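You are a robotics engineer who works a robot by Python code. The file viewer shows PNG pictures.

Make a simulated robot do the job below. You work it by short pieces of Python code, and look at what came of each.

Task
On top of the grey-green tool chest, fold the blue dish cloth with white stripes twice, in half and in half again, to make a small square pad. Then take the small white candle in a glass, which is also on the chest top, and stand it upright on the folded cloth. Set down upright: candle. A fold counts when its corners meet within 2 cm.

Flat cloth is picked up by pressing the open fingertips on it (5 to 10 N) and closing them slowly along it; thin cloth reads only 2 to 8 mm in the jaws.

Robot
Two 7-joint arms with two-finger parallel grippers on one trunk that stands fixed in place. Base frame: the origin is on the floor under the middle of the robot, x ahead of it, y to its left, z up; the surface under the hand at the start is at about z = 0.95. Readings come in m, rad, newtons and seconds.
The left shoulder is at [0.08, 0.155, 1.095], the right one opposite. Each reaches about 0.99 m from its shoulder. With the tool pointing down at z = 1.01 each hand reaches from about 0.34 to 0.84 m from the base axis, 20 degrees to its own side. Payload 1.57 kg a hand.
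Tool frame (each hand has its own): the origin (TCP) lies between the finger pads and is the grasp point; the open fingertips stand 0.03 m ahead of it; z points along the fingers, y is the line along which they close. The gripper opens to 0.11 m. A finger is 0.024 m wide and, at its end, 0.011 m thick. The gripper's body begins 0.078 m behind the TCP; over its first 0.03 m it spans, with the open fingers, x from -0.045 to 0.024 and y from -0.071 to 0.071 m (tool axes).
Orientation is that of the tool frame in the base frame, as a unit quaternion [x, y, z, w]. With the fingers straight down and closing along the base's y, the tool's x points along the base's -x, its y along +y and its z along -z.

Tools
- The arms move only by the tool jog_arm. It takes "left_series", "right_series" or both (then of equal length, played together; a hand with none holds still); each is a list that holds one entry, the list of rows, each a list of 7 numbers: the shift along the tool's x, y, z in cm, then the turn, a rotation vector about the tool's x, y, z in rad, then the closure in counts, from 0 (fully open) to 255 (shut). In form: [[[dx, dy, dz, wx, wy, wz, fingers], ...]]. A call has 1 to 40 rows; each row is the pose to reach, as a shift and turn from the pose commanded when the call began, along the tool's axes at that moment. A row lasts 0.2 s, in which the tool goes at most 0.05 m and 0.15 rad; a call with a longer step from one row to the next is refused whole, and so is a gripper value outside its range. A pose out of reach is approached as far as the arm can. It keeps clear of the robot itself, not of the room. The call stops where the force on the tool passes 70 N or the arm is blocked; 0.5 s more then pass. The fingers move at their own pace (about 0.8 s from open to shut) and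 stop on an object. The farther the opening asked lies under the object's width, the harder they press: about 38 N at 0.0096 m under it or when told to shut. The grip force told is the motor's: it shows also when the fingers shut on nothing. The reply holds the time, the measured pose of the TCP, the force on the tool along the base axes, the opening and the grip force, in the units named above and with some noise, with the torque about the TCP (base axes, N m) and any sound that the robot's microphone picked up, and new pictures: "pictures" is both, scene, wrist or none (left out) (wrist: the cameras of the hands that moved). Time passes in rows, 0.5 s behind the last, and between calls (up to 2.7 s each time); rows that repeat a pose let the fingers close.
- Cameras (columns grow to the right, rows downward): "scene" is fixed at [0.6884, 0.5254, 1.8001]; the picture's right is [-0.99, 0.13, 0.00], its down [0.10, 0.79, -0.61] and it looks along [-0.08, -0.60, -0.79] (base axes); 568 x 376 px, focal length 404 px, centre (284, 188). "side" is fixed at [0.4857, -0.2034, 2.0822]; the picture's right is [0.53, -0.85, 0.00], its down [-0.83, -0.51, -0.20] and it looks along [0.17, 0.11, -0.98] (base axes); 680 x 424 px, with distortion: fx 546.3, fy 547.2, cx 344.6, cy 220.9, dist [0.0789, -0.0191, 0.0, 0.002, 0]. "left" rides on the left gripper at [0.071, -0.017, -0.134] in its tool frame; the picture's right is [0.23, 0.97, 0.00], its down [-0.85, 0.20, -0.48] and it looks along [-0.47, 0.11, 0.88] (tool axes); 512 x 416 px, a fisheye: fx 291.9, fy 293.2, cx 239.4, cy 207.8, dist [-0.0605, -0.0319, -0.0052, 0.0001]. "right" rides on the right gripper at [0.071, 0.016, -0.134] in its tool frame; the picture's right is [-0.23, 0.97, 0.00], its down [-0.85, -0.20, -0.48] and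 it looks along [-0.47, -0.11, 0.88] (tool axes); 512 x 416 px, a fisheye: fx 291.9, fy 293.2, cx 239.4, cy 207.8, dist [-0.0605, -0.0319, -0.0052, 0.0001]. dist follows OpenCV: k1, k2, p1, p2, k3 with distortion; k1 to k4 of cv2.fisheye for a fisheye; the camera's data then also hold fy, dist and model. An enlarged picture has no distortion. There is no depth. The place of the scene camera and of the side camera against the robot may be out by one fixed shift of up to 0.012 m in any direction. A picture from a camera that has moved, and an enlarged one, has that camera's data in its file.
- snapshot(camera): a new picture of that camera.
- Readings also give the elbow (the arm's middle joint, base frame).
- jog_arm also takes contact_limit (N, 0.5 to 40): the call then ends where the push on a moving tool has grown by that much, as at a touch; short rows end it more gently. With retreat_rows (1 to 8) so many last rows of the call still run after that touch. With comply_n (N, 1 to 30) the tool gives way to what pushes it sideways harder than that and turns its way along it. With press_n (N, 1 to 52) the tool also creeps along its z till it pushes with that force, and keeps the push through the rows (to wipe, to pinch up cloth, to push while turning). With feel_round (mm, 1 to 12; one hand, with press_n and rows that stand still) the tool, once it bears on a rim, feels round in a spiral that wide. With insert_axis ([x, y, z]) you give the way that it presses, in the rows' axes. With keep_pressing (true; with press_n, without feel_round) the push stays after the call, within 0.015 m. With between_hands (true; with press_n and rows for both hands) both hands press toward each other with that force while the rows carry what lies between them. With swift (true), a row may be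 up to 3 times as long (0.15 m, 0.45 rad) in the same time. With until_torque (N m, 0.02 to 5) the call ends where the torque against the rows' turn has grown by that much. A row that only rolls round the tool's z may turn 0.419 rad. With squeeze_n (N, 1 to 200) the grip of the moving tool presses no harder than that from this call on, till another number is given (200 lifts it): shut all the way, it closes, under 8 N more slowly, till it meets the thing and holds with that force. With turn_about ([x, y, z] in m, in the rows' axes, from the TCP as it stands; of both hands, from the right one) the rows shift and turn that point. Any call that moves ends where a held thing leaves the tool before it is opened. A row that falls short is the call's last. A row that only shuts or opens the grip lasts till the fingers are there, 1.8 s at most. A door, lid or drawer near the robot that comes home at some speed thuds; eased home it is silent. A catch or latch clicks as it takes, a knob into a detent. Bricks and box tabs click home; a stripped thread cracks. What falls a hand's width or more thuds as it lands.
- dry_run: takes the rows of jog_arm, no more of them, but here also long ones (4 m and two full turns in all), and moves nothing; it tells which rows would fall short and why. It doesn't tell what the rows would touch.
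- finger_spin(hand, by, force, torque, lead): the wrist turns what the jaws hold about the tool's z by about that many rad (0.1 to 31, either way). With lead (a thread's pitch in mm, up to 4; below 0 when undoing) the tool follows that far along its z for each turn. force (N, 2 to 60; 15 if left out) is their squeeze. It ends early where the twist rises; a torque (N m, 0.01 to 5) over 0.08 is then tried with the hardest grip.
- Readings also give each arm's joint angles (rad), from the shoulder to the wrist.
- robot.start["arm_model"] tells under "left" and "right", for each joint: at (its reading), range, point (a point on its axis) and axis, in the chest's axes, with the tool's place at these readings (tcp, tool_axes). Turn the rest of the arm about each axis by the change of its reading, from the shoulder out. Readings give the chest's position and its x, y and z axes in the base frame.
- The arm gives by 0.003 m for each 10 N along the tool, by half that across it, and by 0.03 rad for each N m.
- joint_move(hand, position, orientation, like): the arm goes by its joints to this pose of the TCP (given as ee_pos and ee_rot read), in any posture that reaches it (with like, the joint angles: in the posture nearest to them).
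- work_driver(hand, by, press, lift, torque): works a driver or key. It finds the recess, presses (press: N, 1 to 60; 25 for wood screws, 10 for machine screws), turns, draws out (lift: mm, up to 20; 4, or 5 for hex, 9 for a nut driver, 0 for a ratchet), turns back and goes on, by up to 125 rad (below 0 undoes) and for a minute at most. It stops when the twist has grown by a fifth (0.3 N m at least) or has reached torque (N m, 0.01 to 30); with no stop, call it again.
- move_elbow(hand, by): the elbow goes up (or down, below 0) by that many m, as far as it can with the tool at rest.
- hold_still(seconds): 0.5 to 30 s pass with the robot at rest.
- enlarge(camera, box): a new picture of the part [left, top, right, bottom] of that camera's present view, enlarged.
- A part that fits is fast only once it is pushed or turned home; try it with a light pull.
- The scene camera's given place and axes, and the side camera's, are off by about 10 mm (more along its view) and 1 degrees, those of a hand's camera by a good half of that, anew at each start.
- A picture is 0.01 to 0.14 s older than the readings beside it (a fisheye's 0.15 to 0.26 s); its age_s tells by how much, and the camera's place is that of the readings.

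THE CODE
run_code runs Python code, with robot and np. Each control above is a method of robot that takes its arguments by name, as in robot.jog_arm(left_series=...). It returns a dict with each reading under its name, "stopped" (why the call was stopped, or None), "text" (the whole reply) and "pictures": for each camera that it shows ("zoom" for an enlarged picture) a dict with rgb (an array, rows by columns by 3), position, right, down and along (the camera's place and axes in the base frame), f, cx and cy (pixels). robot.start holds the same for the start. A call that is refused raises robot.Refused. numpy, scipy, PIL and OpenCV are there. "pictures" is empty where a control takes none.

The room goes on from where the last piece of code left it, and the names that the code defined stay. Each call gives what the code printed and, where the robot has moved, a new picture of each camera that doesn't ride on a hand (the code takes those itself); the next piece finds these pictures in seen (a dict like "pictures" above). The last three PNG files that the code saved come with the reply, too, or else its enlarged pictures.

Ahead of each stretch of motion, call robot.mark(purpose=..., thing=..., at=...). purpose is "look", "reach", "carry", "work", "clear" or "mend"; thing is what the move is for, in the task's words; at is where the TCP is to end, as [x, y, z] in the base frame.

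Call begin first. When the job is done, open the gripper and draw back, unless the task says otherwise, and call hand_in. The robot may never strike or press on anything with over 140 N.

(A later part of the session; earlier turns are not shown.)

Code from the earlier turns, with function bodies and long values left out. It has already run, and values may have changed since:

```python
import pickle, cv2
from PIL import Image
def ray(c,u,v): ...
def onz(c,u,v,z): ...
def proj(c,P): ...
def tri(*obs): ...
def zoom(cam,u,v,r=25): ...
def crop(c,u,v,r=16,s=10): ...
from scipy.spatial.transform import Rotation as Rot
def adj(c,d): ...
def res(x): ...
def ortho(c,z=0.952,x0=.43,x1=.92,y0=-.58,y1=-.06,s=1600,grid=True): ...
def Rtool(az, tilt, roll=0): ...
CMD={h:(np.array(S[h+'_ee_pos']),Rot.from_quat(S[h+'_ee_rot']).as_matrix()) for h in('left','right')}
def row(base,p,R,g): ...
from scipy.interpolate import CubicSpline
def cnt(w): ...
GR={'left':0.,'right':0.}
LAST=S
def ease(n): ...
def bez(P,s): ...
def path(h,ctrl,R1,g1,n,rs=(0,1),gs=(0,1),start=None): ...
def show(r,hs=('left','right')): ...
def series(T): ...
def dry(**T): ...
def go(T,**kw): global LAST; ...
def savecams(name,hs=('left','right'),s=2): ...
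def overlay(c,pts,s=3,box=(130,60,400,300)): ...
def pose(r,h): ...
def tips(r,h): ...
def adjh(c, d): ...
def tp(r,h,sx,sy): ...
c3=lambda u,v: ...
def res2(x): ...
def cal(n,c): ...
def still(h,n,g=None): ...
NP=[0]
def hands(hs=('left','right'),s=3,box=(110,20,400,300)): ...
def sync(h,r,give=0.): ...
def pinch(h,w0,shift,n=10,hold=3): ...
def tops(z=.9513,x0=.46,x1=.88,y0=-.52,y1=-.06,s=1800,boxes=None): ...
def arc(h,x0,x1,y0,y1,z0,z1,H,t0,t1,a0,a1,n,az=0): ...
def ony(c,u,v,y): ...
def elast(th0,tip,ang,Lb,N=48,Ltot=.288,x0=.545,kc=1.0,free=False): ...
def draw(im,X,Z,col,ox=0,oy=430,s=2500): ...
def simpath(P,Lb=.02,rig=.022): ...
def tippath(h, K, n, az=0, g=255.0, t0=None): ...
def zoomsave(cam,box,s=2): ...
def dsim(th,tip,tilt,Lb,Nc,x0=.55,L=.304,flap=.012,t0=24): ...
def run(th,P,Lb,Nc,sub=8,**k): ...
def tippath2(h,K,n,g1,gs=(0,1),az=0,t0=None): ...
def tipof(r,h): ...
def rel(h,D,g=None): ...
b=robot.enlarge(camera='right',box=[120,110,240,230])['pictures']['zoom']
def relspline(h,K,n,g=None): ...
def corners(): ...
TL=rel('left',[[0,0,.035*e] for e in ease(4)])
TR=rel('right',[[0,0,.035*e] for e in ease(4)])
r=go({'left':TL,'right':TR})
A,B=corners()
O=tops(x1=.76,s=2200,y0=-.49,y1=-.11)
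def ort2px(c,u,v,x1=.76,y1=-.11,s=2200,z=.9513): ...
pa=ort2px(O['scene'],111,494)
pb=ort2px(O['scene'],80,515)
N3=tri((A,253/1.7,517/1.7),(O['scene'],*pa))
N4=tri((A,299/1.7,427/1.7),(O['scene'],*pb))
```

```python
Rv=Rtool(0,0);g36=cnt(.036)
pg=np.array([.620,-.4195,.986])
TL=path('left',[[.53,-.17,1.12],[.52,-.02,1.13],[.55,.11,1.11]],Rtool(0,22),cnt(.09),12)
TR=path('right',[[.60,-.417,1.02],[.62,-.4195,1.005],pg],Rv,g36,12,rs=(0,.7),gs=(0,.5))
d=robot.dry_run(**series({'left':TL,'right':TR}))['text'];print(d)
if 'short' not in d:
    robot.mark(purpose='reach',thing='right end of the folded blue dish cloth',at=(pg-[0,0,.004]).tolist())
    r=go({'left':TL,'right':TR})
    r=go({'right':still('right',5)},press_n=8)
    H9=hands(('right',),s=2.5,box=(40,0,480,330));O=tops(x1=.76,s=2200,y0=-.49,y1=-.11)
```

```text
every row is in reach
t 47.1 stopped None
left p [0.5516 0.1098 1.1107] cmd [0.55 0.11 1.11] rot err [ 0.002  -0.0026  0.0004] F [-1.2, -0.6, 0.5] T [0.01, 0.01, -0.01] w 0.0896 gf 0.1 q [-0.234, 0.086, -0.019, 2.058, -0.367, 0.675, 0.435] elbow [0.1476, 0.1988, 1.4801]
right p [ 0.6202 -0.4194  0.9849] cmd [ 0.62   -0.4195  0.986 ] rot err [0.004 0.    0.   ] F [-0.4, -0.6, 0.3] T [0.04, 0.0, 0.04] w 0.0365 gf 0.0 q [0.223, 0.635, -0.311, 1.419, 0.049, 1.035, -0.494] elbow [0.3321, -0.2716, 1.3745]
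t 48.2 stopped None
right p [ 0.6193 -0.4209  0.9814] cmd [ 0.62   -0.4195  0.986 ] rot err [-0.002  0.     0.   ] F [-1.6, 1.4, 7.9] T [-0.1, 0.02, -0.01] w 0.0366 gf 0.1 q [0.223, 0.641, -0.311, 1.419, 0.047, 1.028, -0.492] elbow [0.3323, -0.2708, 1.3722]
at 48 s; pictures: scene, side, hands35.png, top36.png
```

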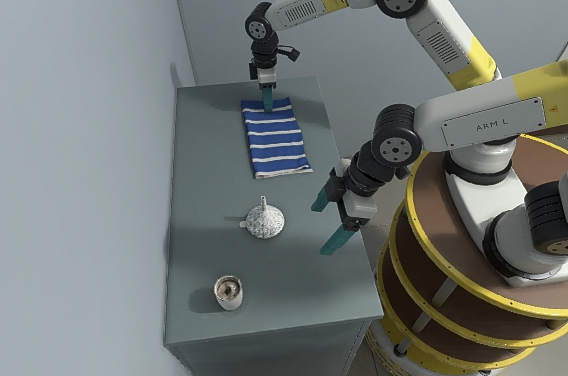

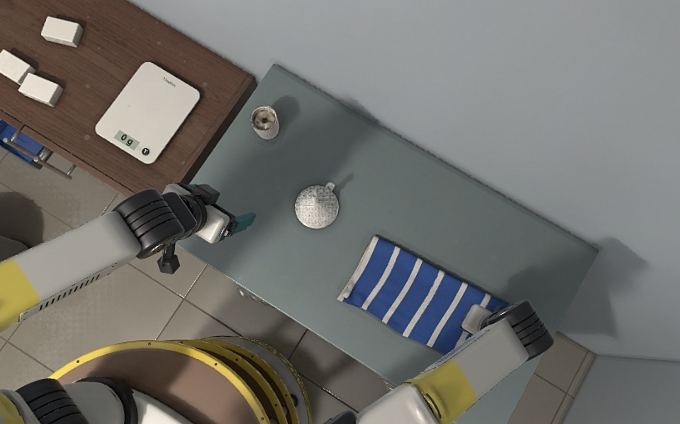

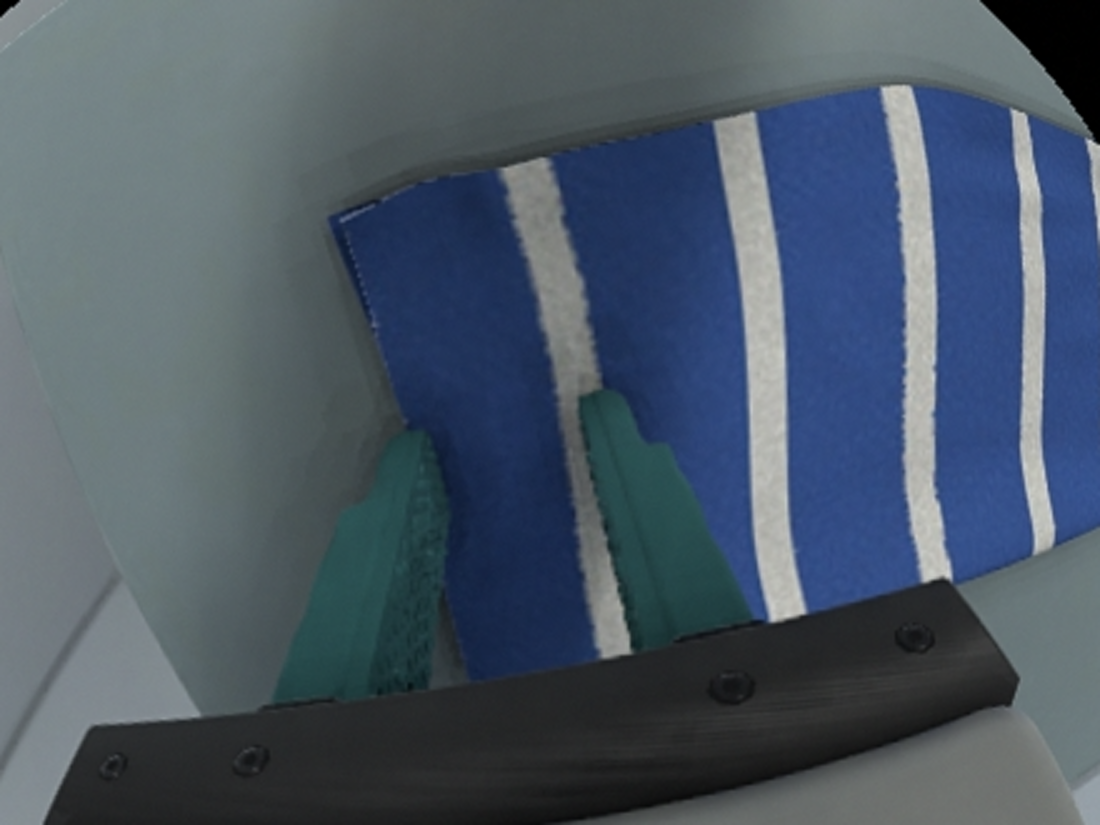

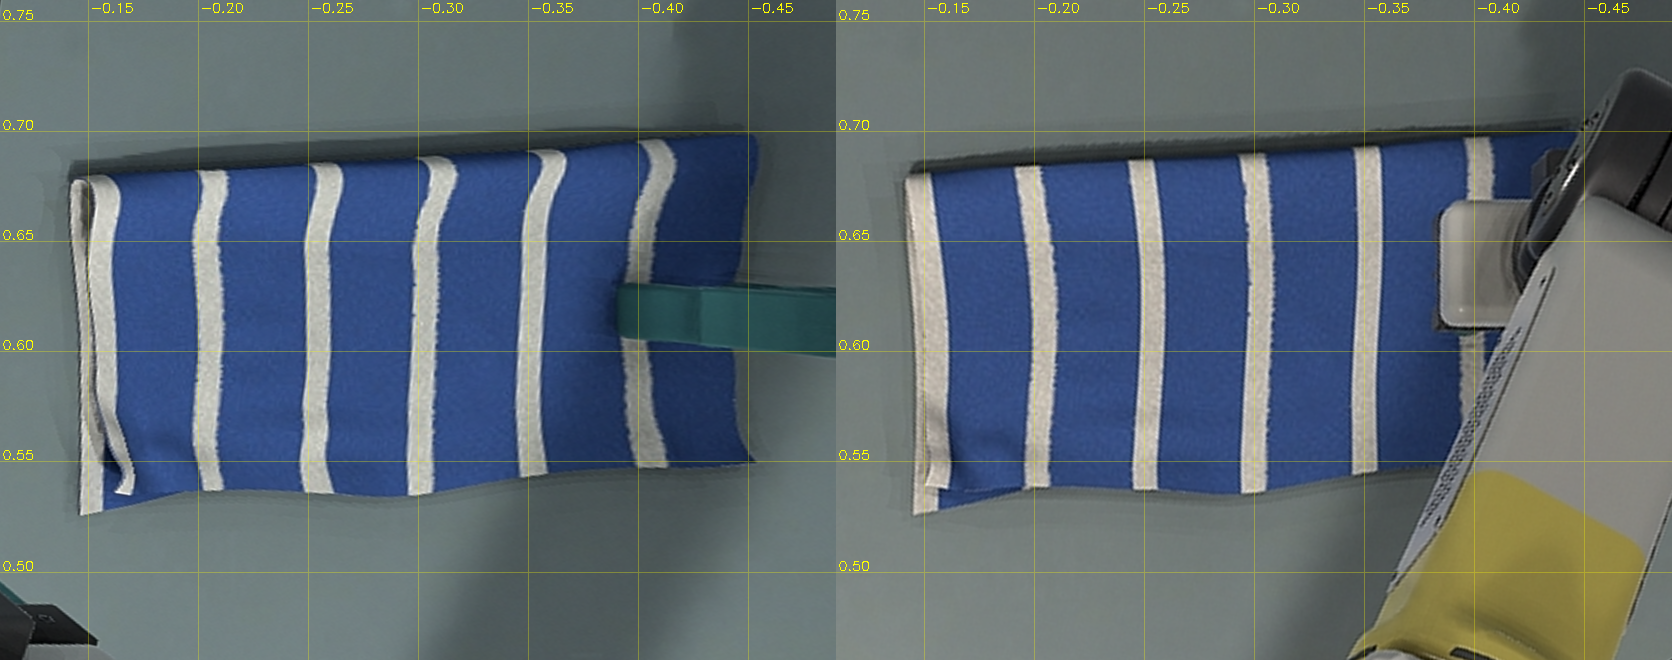

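```python
sync('right',LAST,.0024)
p,R=CMD['right'];W=[]
for i in range(1,9): W.append((p+np.array([0,.015,0])*i/8,R,cnt(.036-.004*i)))
W+=[W[-1]]*4
robot.mark(purpose='work',thing='pinch both layers of the blue dish cloth',at=W[-1][0].tolist())
r=go({'right':W},press_n=8)
H9=hands(('right',),s=2.5,box=(40,0,480,330));O=tops(x1=.76,s=2200,y0=-.49,y1=-.11)
zr=zoomsave('right',[150,70,330,230],s=2)
```

```text
t 50.8 stopped None
right p [ 0.6193 -0.4055  0.9822] cmd [ 0.6193 -0.4059  0.979 ] rot err [-0.002  0.002  0.006] F [1.5, -0.8, 6.4] T [-0.09, 0.01, 0.02] w 0.0076 gf 18.1 q [0.197, 0.628, -0.311, 1.449, 0.04, 1.016, -0.468] elbow [0.3344, -0.2603, 1.3745]
at 51 s; pictures: scene, side, hands37.png, top38.png, z39.png
```

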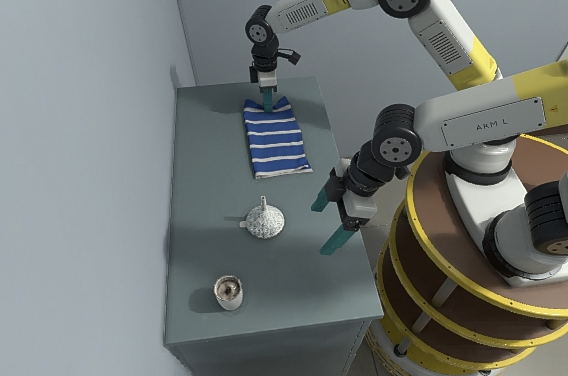

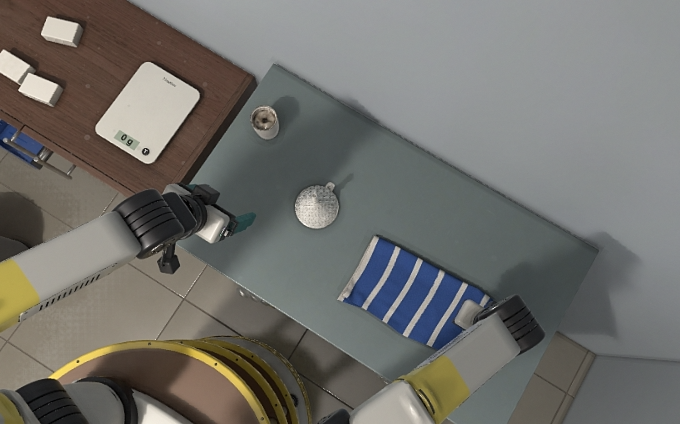

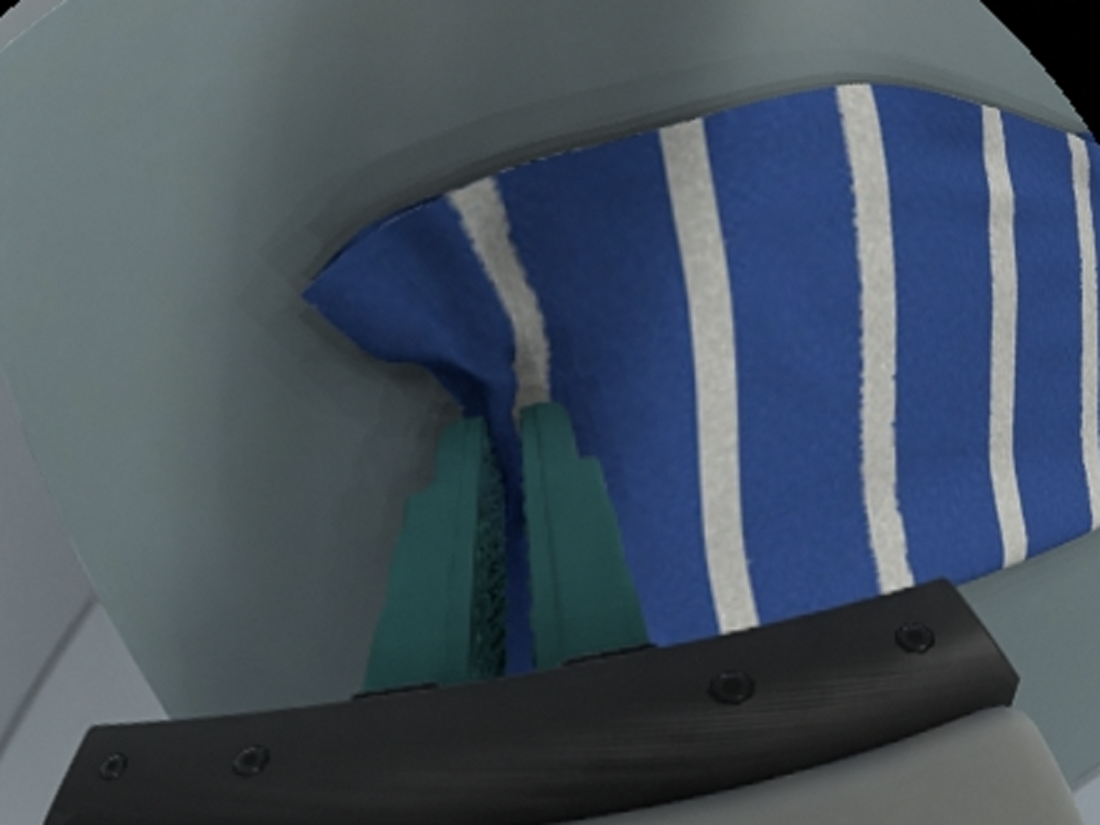

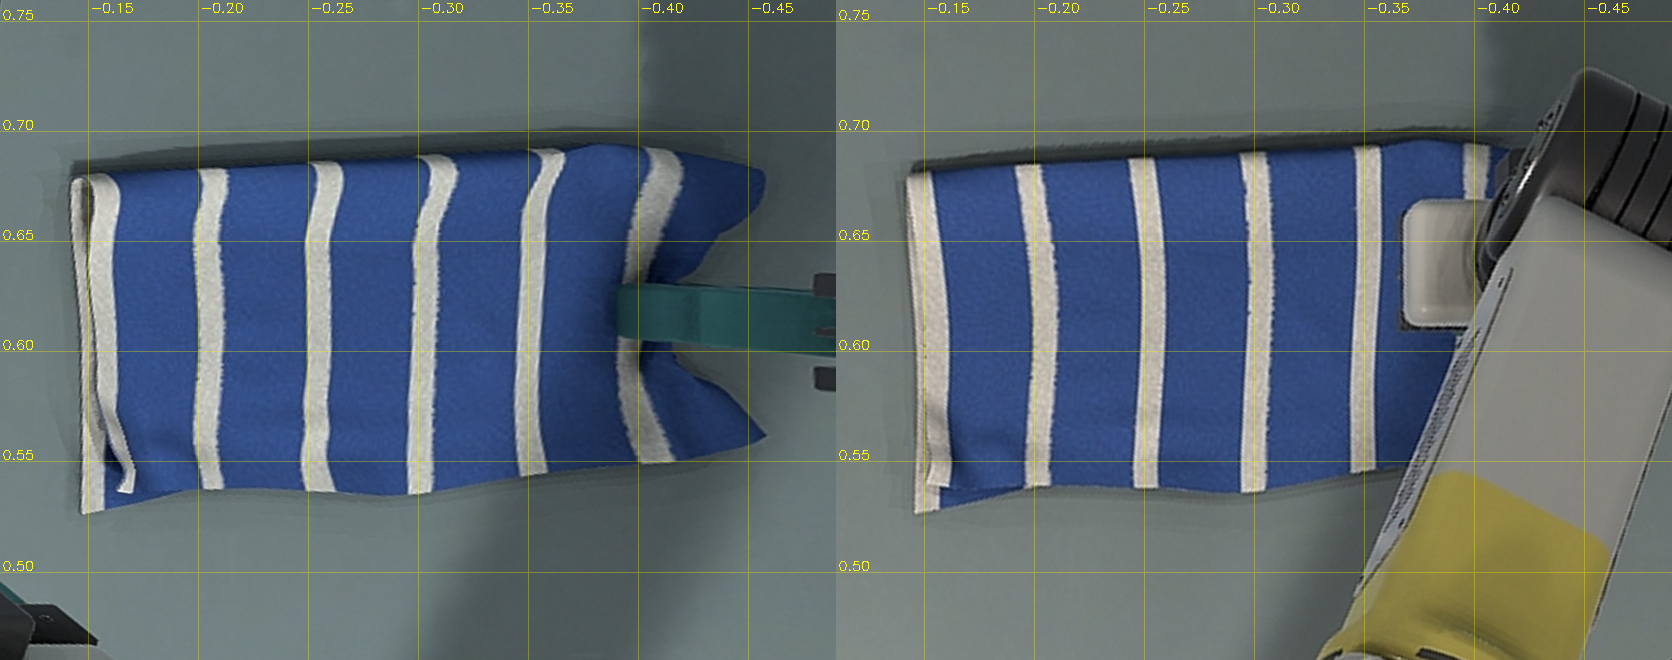

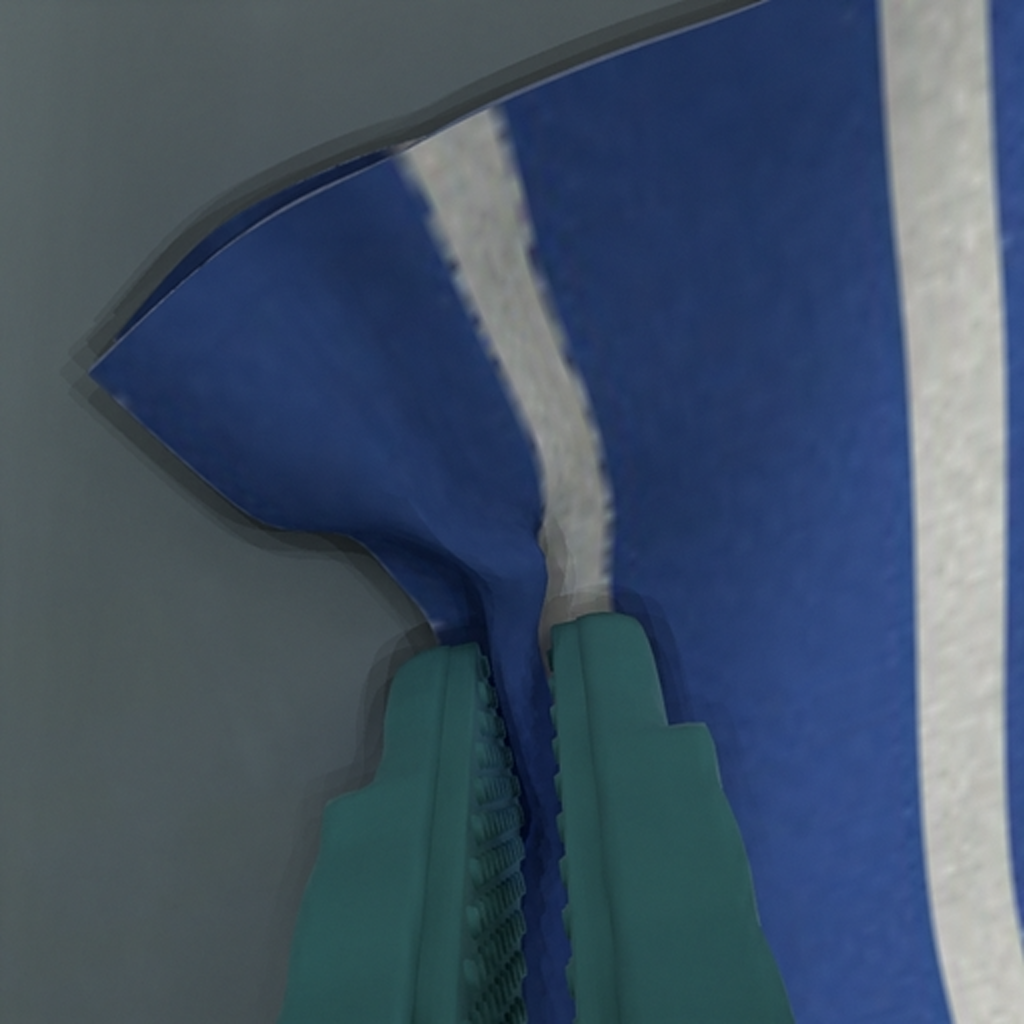

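```python
TIP=np.array([0,0,.03])
def Rside(th,yaw=0,fw=0): return (Rot.from_euler('z',yaw,degrees=True)*Rot.from_euler('x',-th,degrees=True)*Rot.from_euler('y',-fw,degrees=True)).as_matrix()@Rv
KN=[0.,0.]
def sidepath(K,n,g=None,h='right'):
    p,R=CMD[h];K=np.array([[*(p+R@TIP),*KN]]+[list(k) for k in K],float)
    d=np.r_[0,np.cumsum(np.linalg.norm(np.diff(K*[1,1,1,.001,.001],axis=0),axis=1))];cs=CubicSpline(d/d[-1],K,bc_type='natural')
    W=[]
    for e in ease(n):
        k=cs(e);R=Rside(k[3],k[4]);W.append((k[:3]-R@TIP,R,GR[h] if g is None else g))
    return W
sync('right',LAST,.002)
K=[(.618,-.392,.990,5,.5),(.615,-.350,1.025,14,1.5),(.611,-.300,1.036,25,3)]
W=sidepath(K,14)
d=robot.dry_run(**series({'right':W}))['text'];print(d)
if 'short' not in d:
    robot.mark(purpose='work',thing='fold the blue dish cloth in half again',at=W[-1][0].tolist())
    r=go({'right':W});KN=list(K[-1][3:])
    H9=hands(('right',),s=2.5,box=(40,0,480,330));O=tops(x1=.76,s=2200,y0=-.49,y1=-.11);zs=zoomsave('scene',[225,75,335,190])
```

```text
every row is in reach
t 53.8 stopped None
right p [ 0.609  -0.2872  1.062 ] cmd [ 0.6103 -0.2873  1.0632] rot err [ 0.0046  0.0012 -0.0014] F [-0.5, -0.1, 0.1] T [0.0, 0.03, 0.02] w 0.0075 gf 17.0 q [-0.365, 0.485, -0.496, 1.669, -0.435, 1.011, 0.099] elbow [0.2839, -0.1486, 1.4327]
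at 54 s; pictures: scene, side, hands40.png, top41.png, z42.png
```

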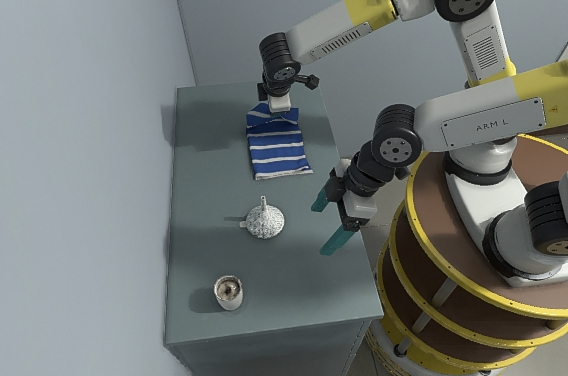

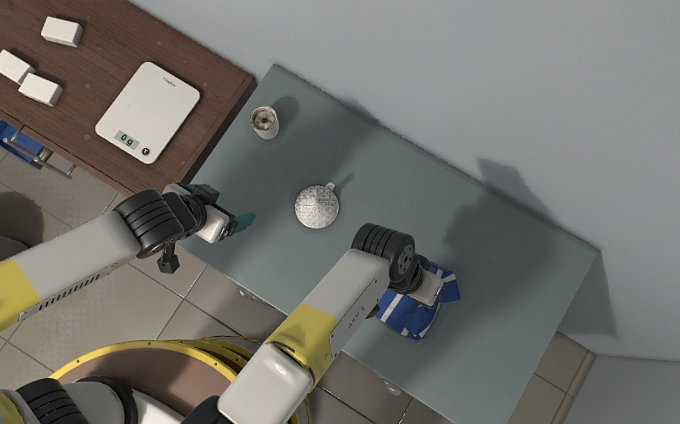

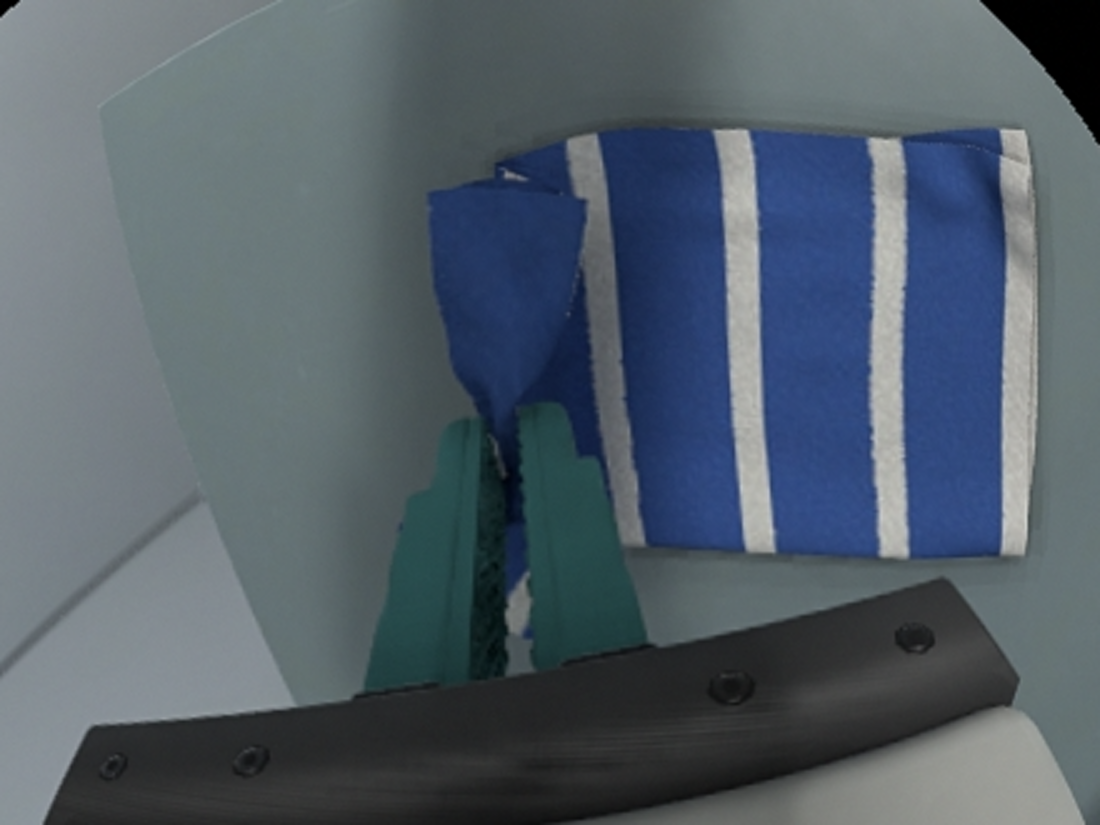

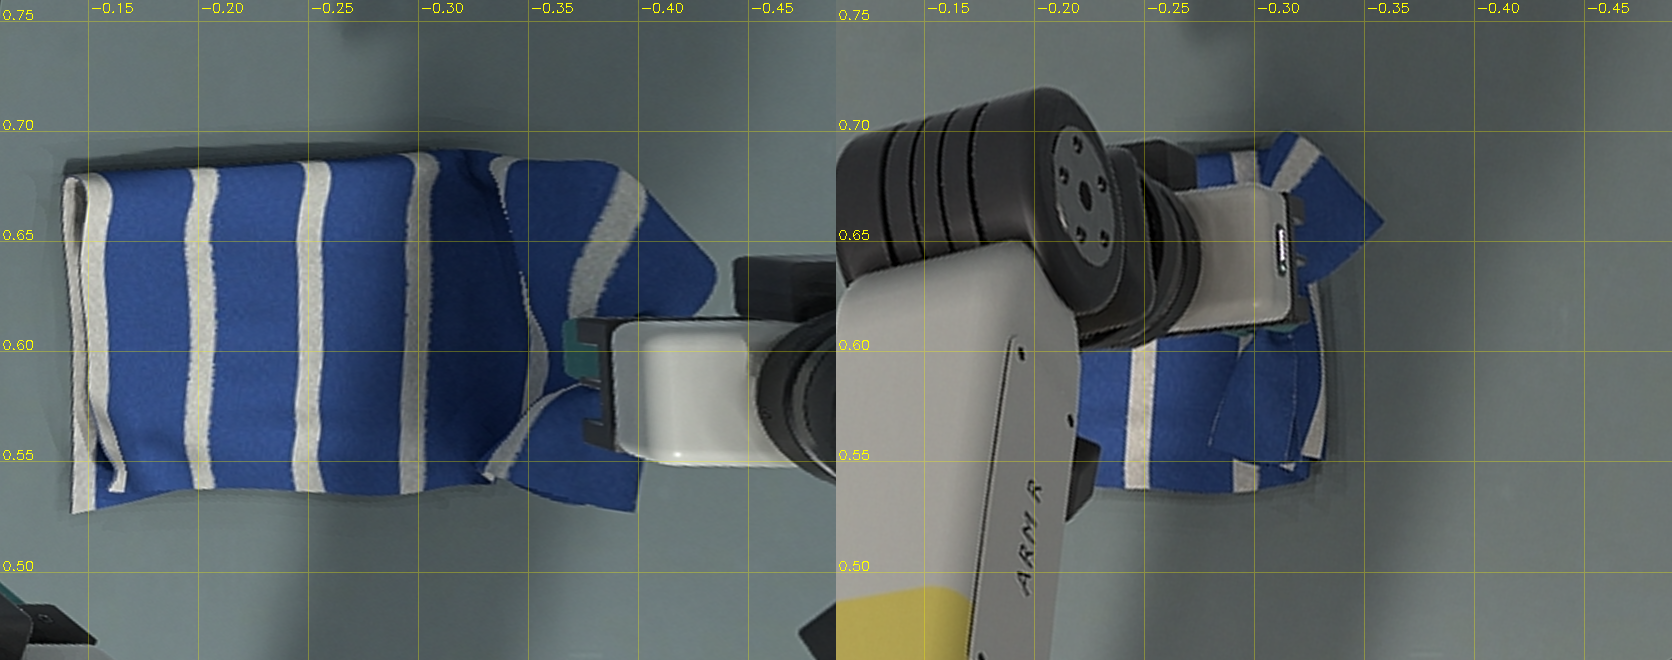

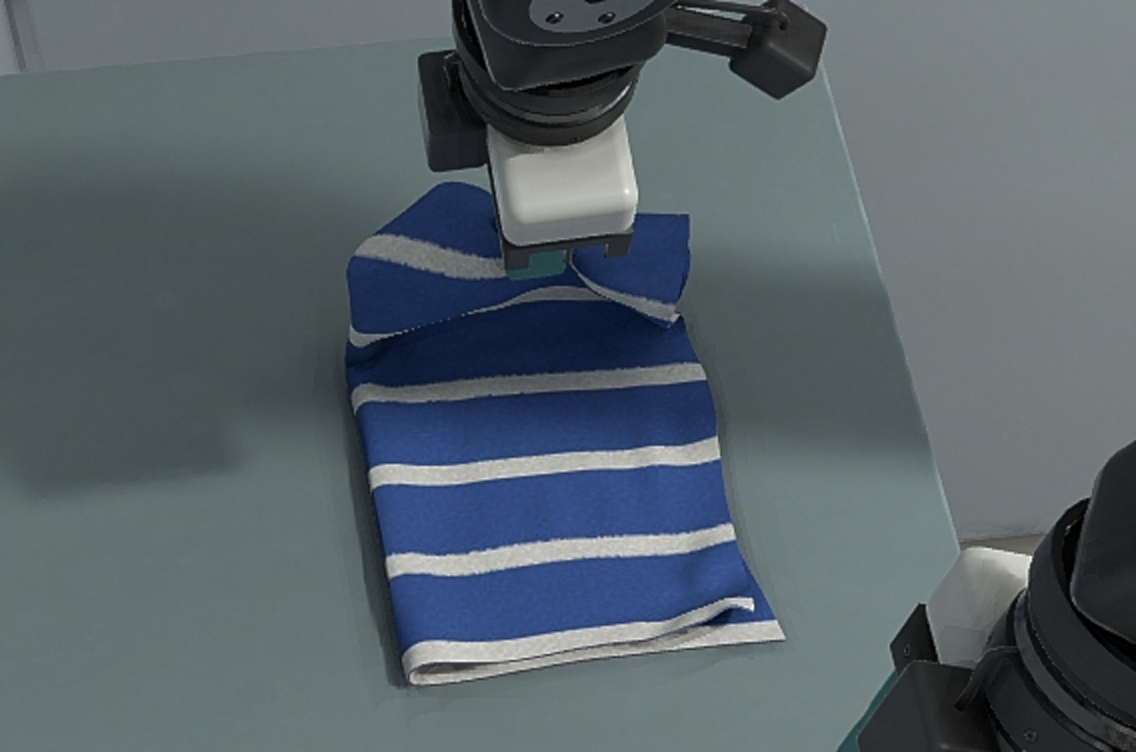

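```python
za=zoomsave('side',[375,255,475,350],s=2);zb=zoomsave('right',[170,40,330,190],s=2);zc=zoomsave('scene',[240,92,305,140],s=2)
```

```text
at 54 s; pictures: z43.png, z44.png, z45.png
```

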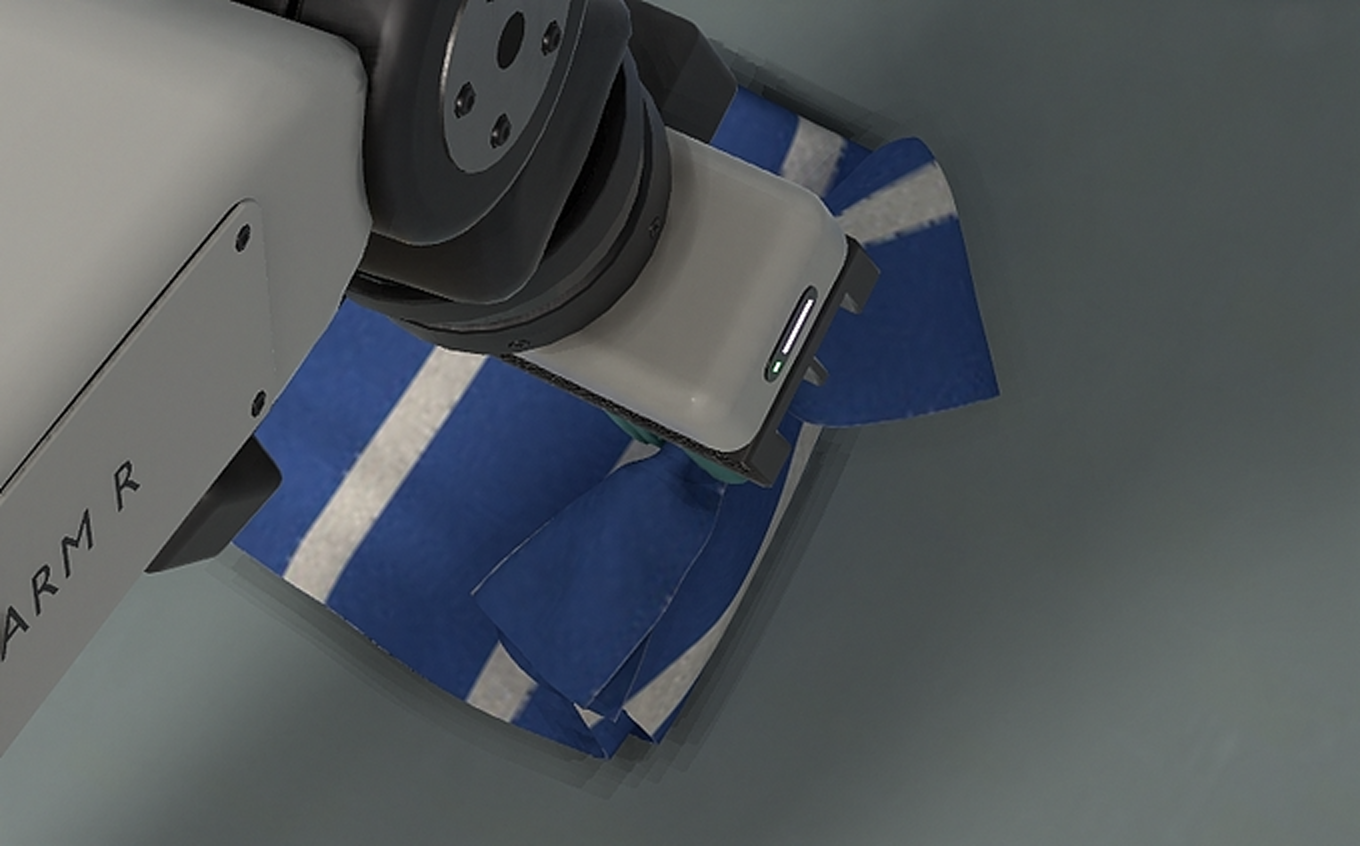

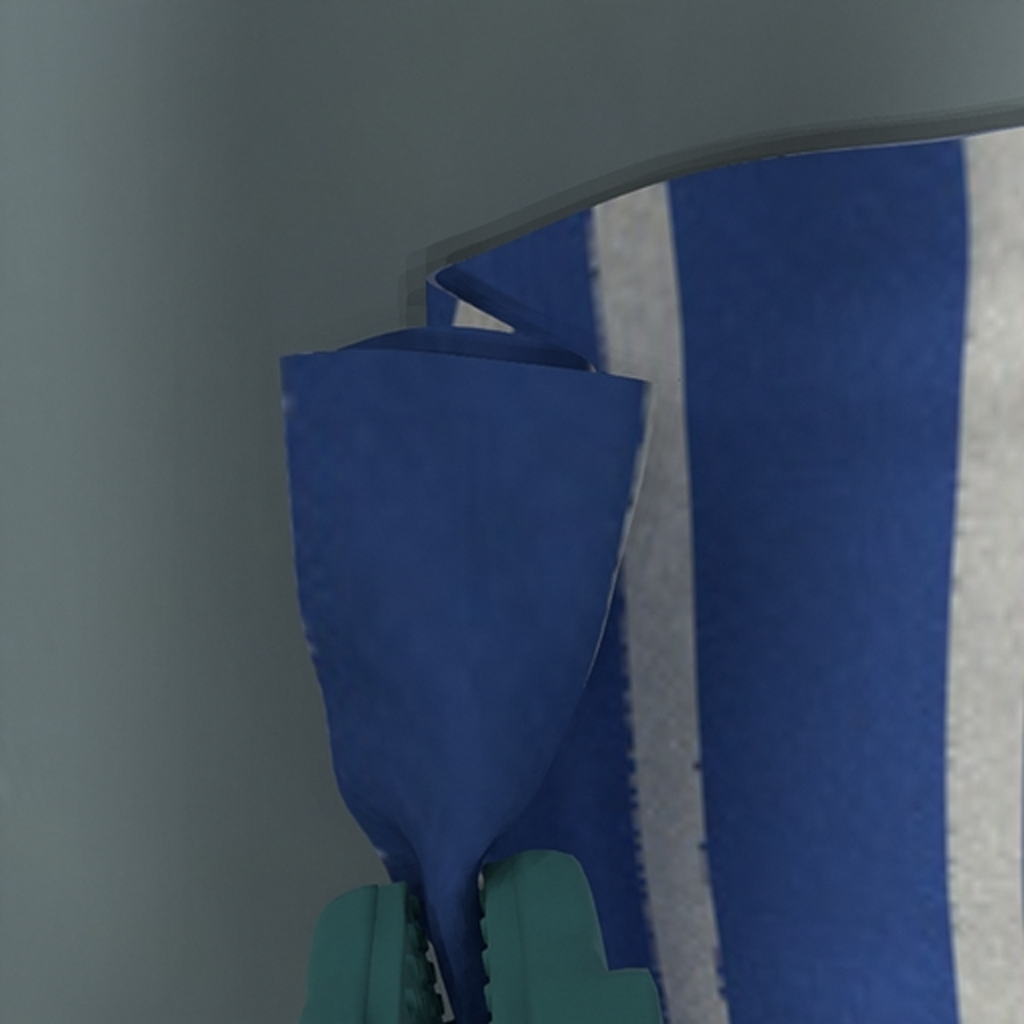

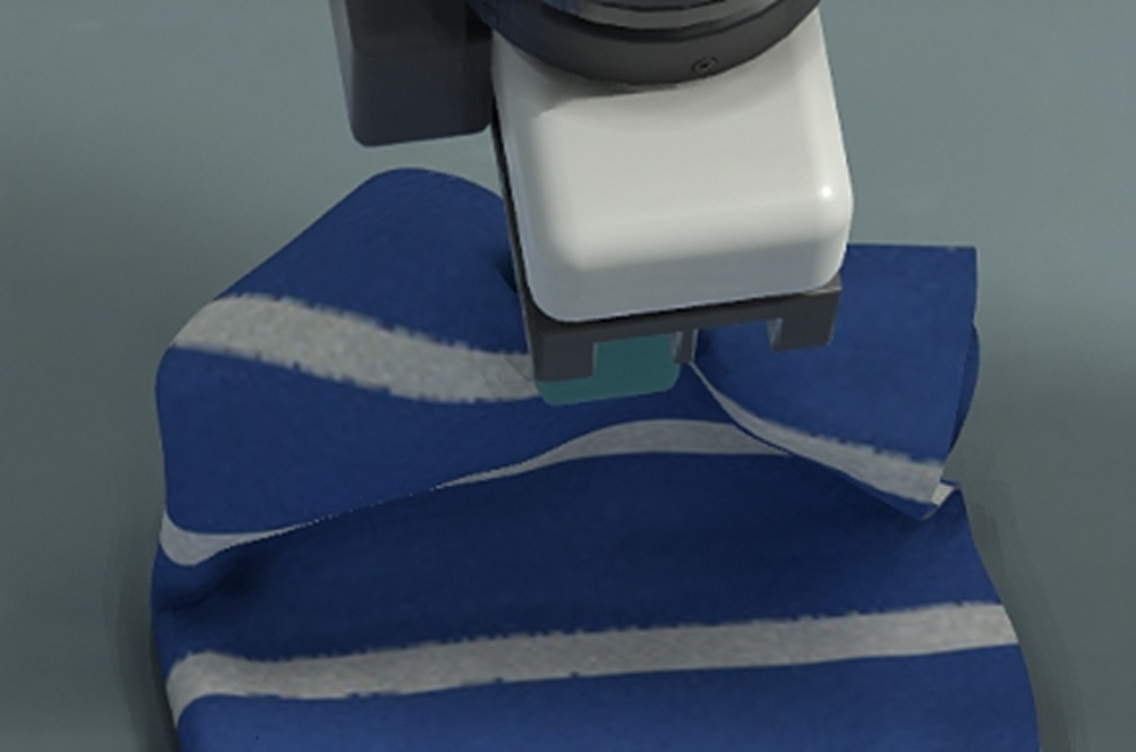

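```python
K=[(.609,-.278,1.050,24,3.7),(.607,-.245,1.044,20,4.5)]
W=sidepath(K,7)
d=robot.dry_run(**series({'right':W}))['text'];print(d)
if 'short' not in d:
    robot.mark(purpose='work',thing='fold the blue dish cloth in half again',at=W[-1][0].tolist())
    r=go({'right':W});KN=list(K[-1][3:])
    H9=hands(('right',),s=2.5,box=(40,0,480,330));O=tops(x1=.76,s=2200,y0=-.45,y1=-.07);zs=zoomsave('scene',[225,85,335,195])
```

```text
every row is in reach
t 56.6 stopped None
right p [ 0.6058 -0.2345  1.0712] cmd [ 0.6062 -0.2348  1.0722] rot err [ 0.003  -0.0005 -0.0012] F [-0.1, 0.1, -0.2] T [0.01, 0.02, -0.05] w 0.0075 gf 17.1 q [-0.398, 0.452, -0.443, 1.67, -0.367, 1.052, 0.101] elbow [0.2716, -0.1477, 1.4397]
at 57 s; pictures: scene, side, hands46.png, top47.png, z48.png
```

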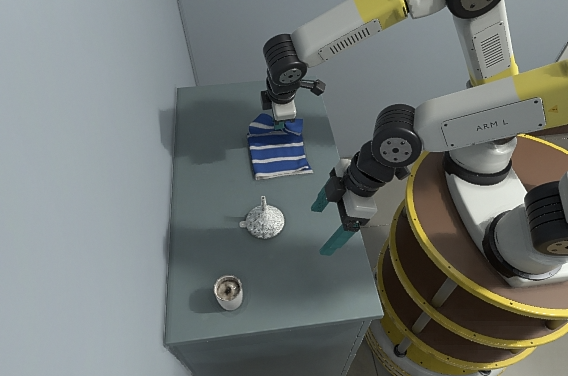

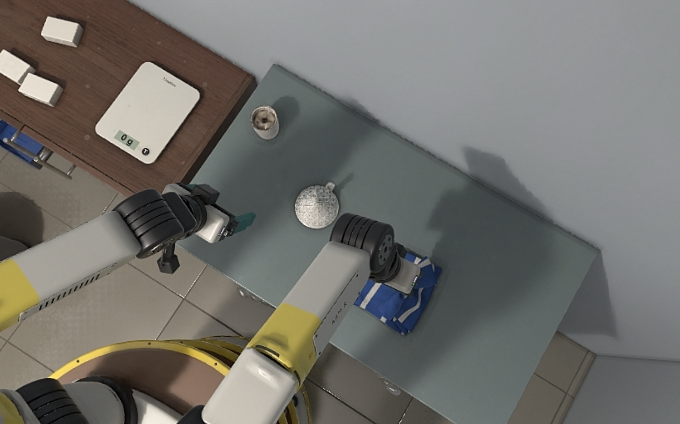

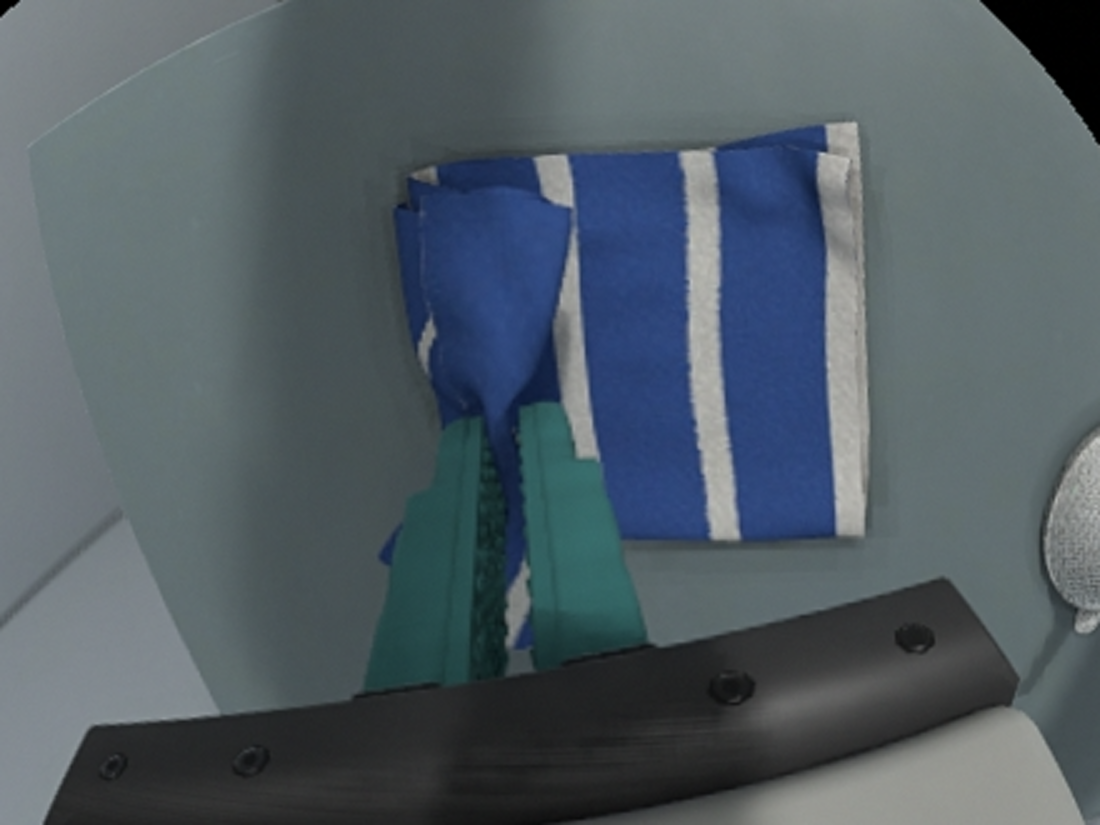

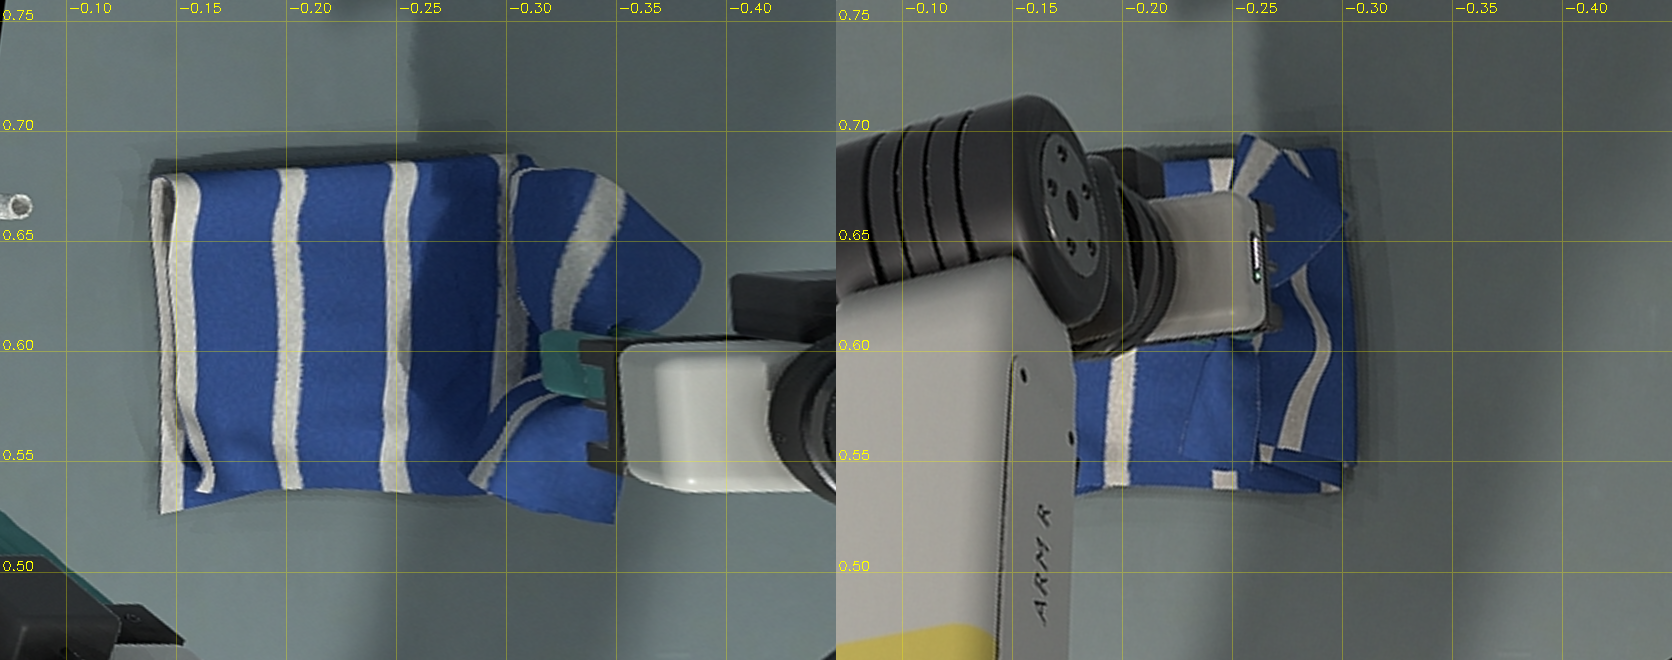

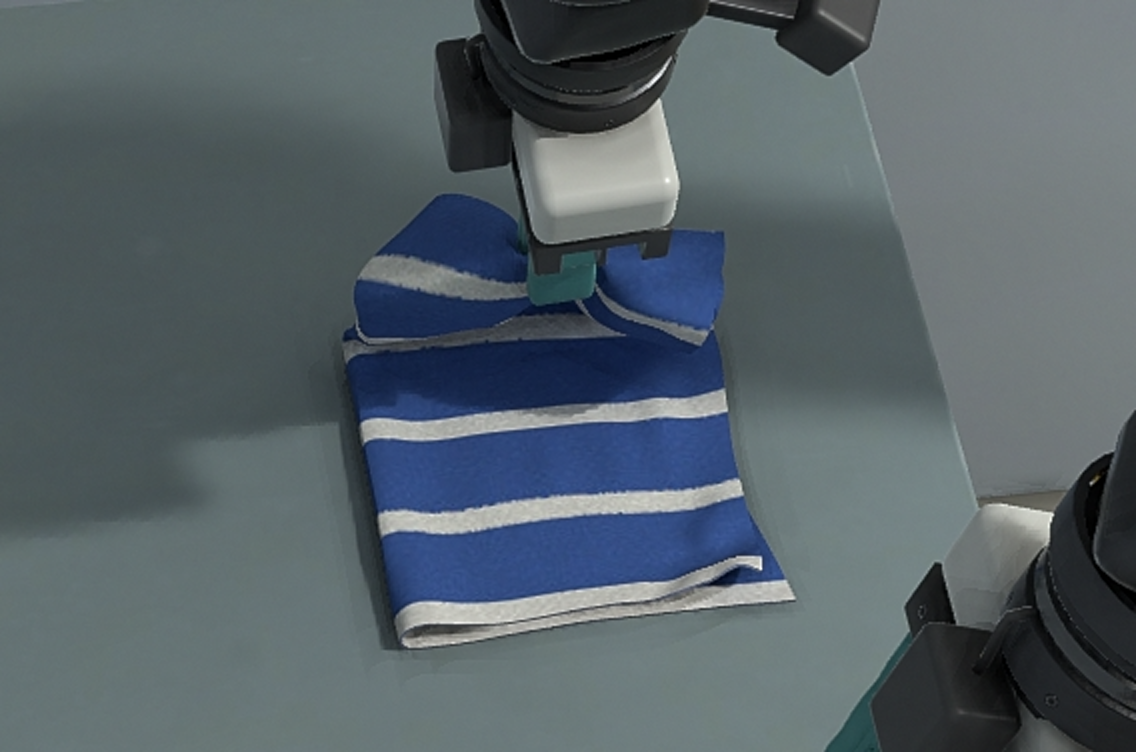

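```python
K=[(.605,-.222,1.039,15,5),(.603,-.201,1.026,10,5.5)]
W=sidepath(K,6)
d=robot.dry_run(**series({'right':W}))['text'];print(d)
if 'short' not in d:
    robot.mark(purpose='work',thing='fold the blue dish cloth in half again',at=W[-1][0].tolist())
    r=go({'right':W});KN=list(K[-1][3:])
    H9=hands(('right',),s=2.5,box=(40,0,480,330));O=tops(x1=.76,s=2200,y0=-.45,y1=-.07);zs=zoomsave('scene',[225,85,335,195])
```

```text
every row is in reach
t 58.2 stopped None
right p [ 0.6013 -0.1956  1.0548] cmd [ 0.6025 -0.1958  1.0555] rot err [ 0.0004 -0.0059 -0.0031] F [0.2, 0.8, 0.4] T [-0.01, 0.0, 0.01] w 0.0076 gf 17.7 q [-0.335, 0.442, -0.365, 1.686, -0.209, 1.028, 0.017] elbow [0.274, -0.1582, 1.4346]
at 58 s; pictures: scene, side, hands49.png, top50.png, z51.png
```

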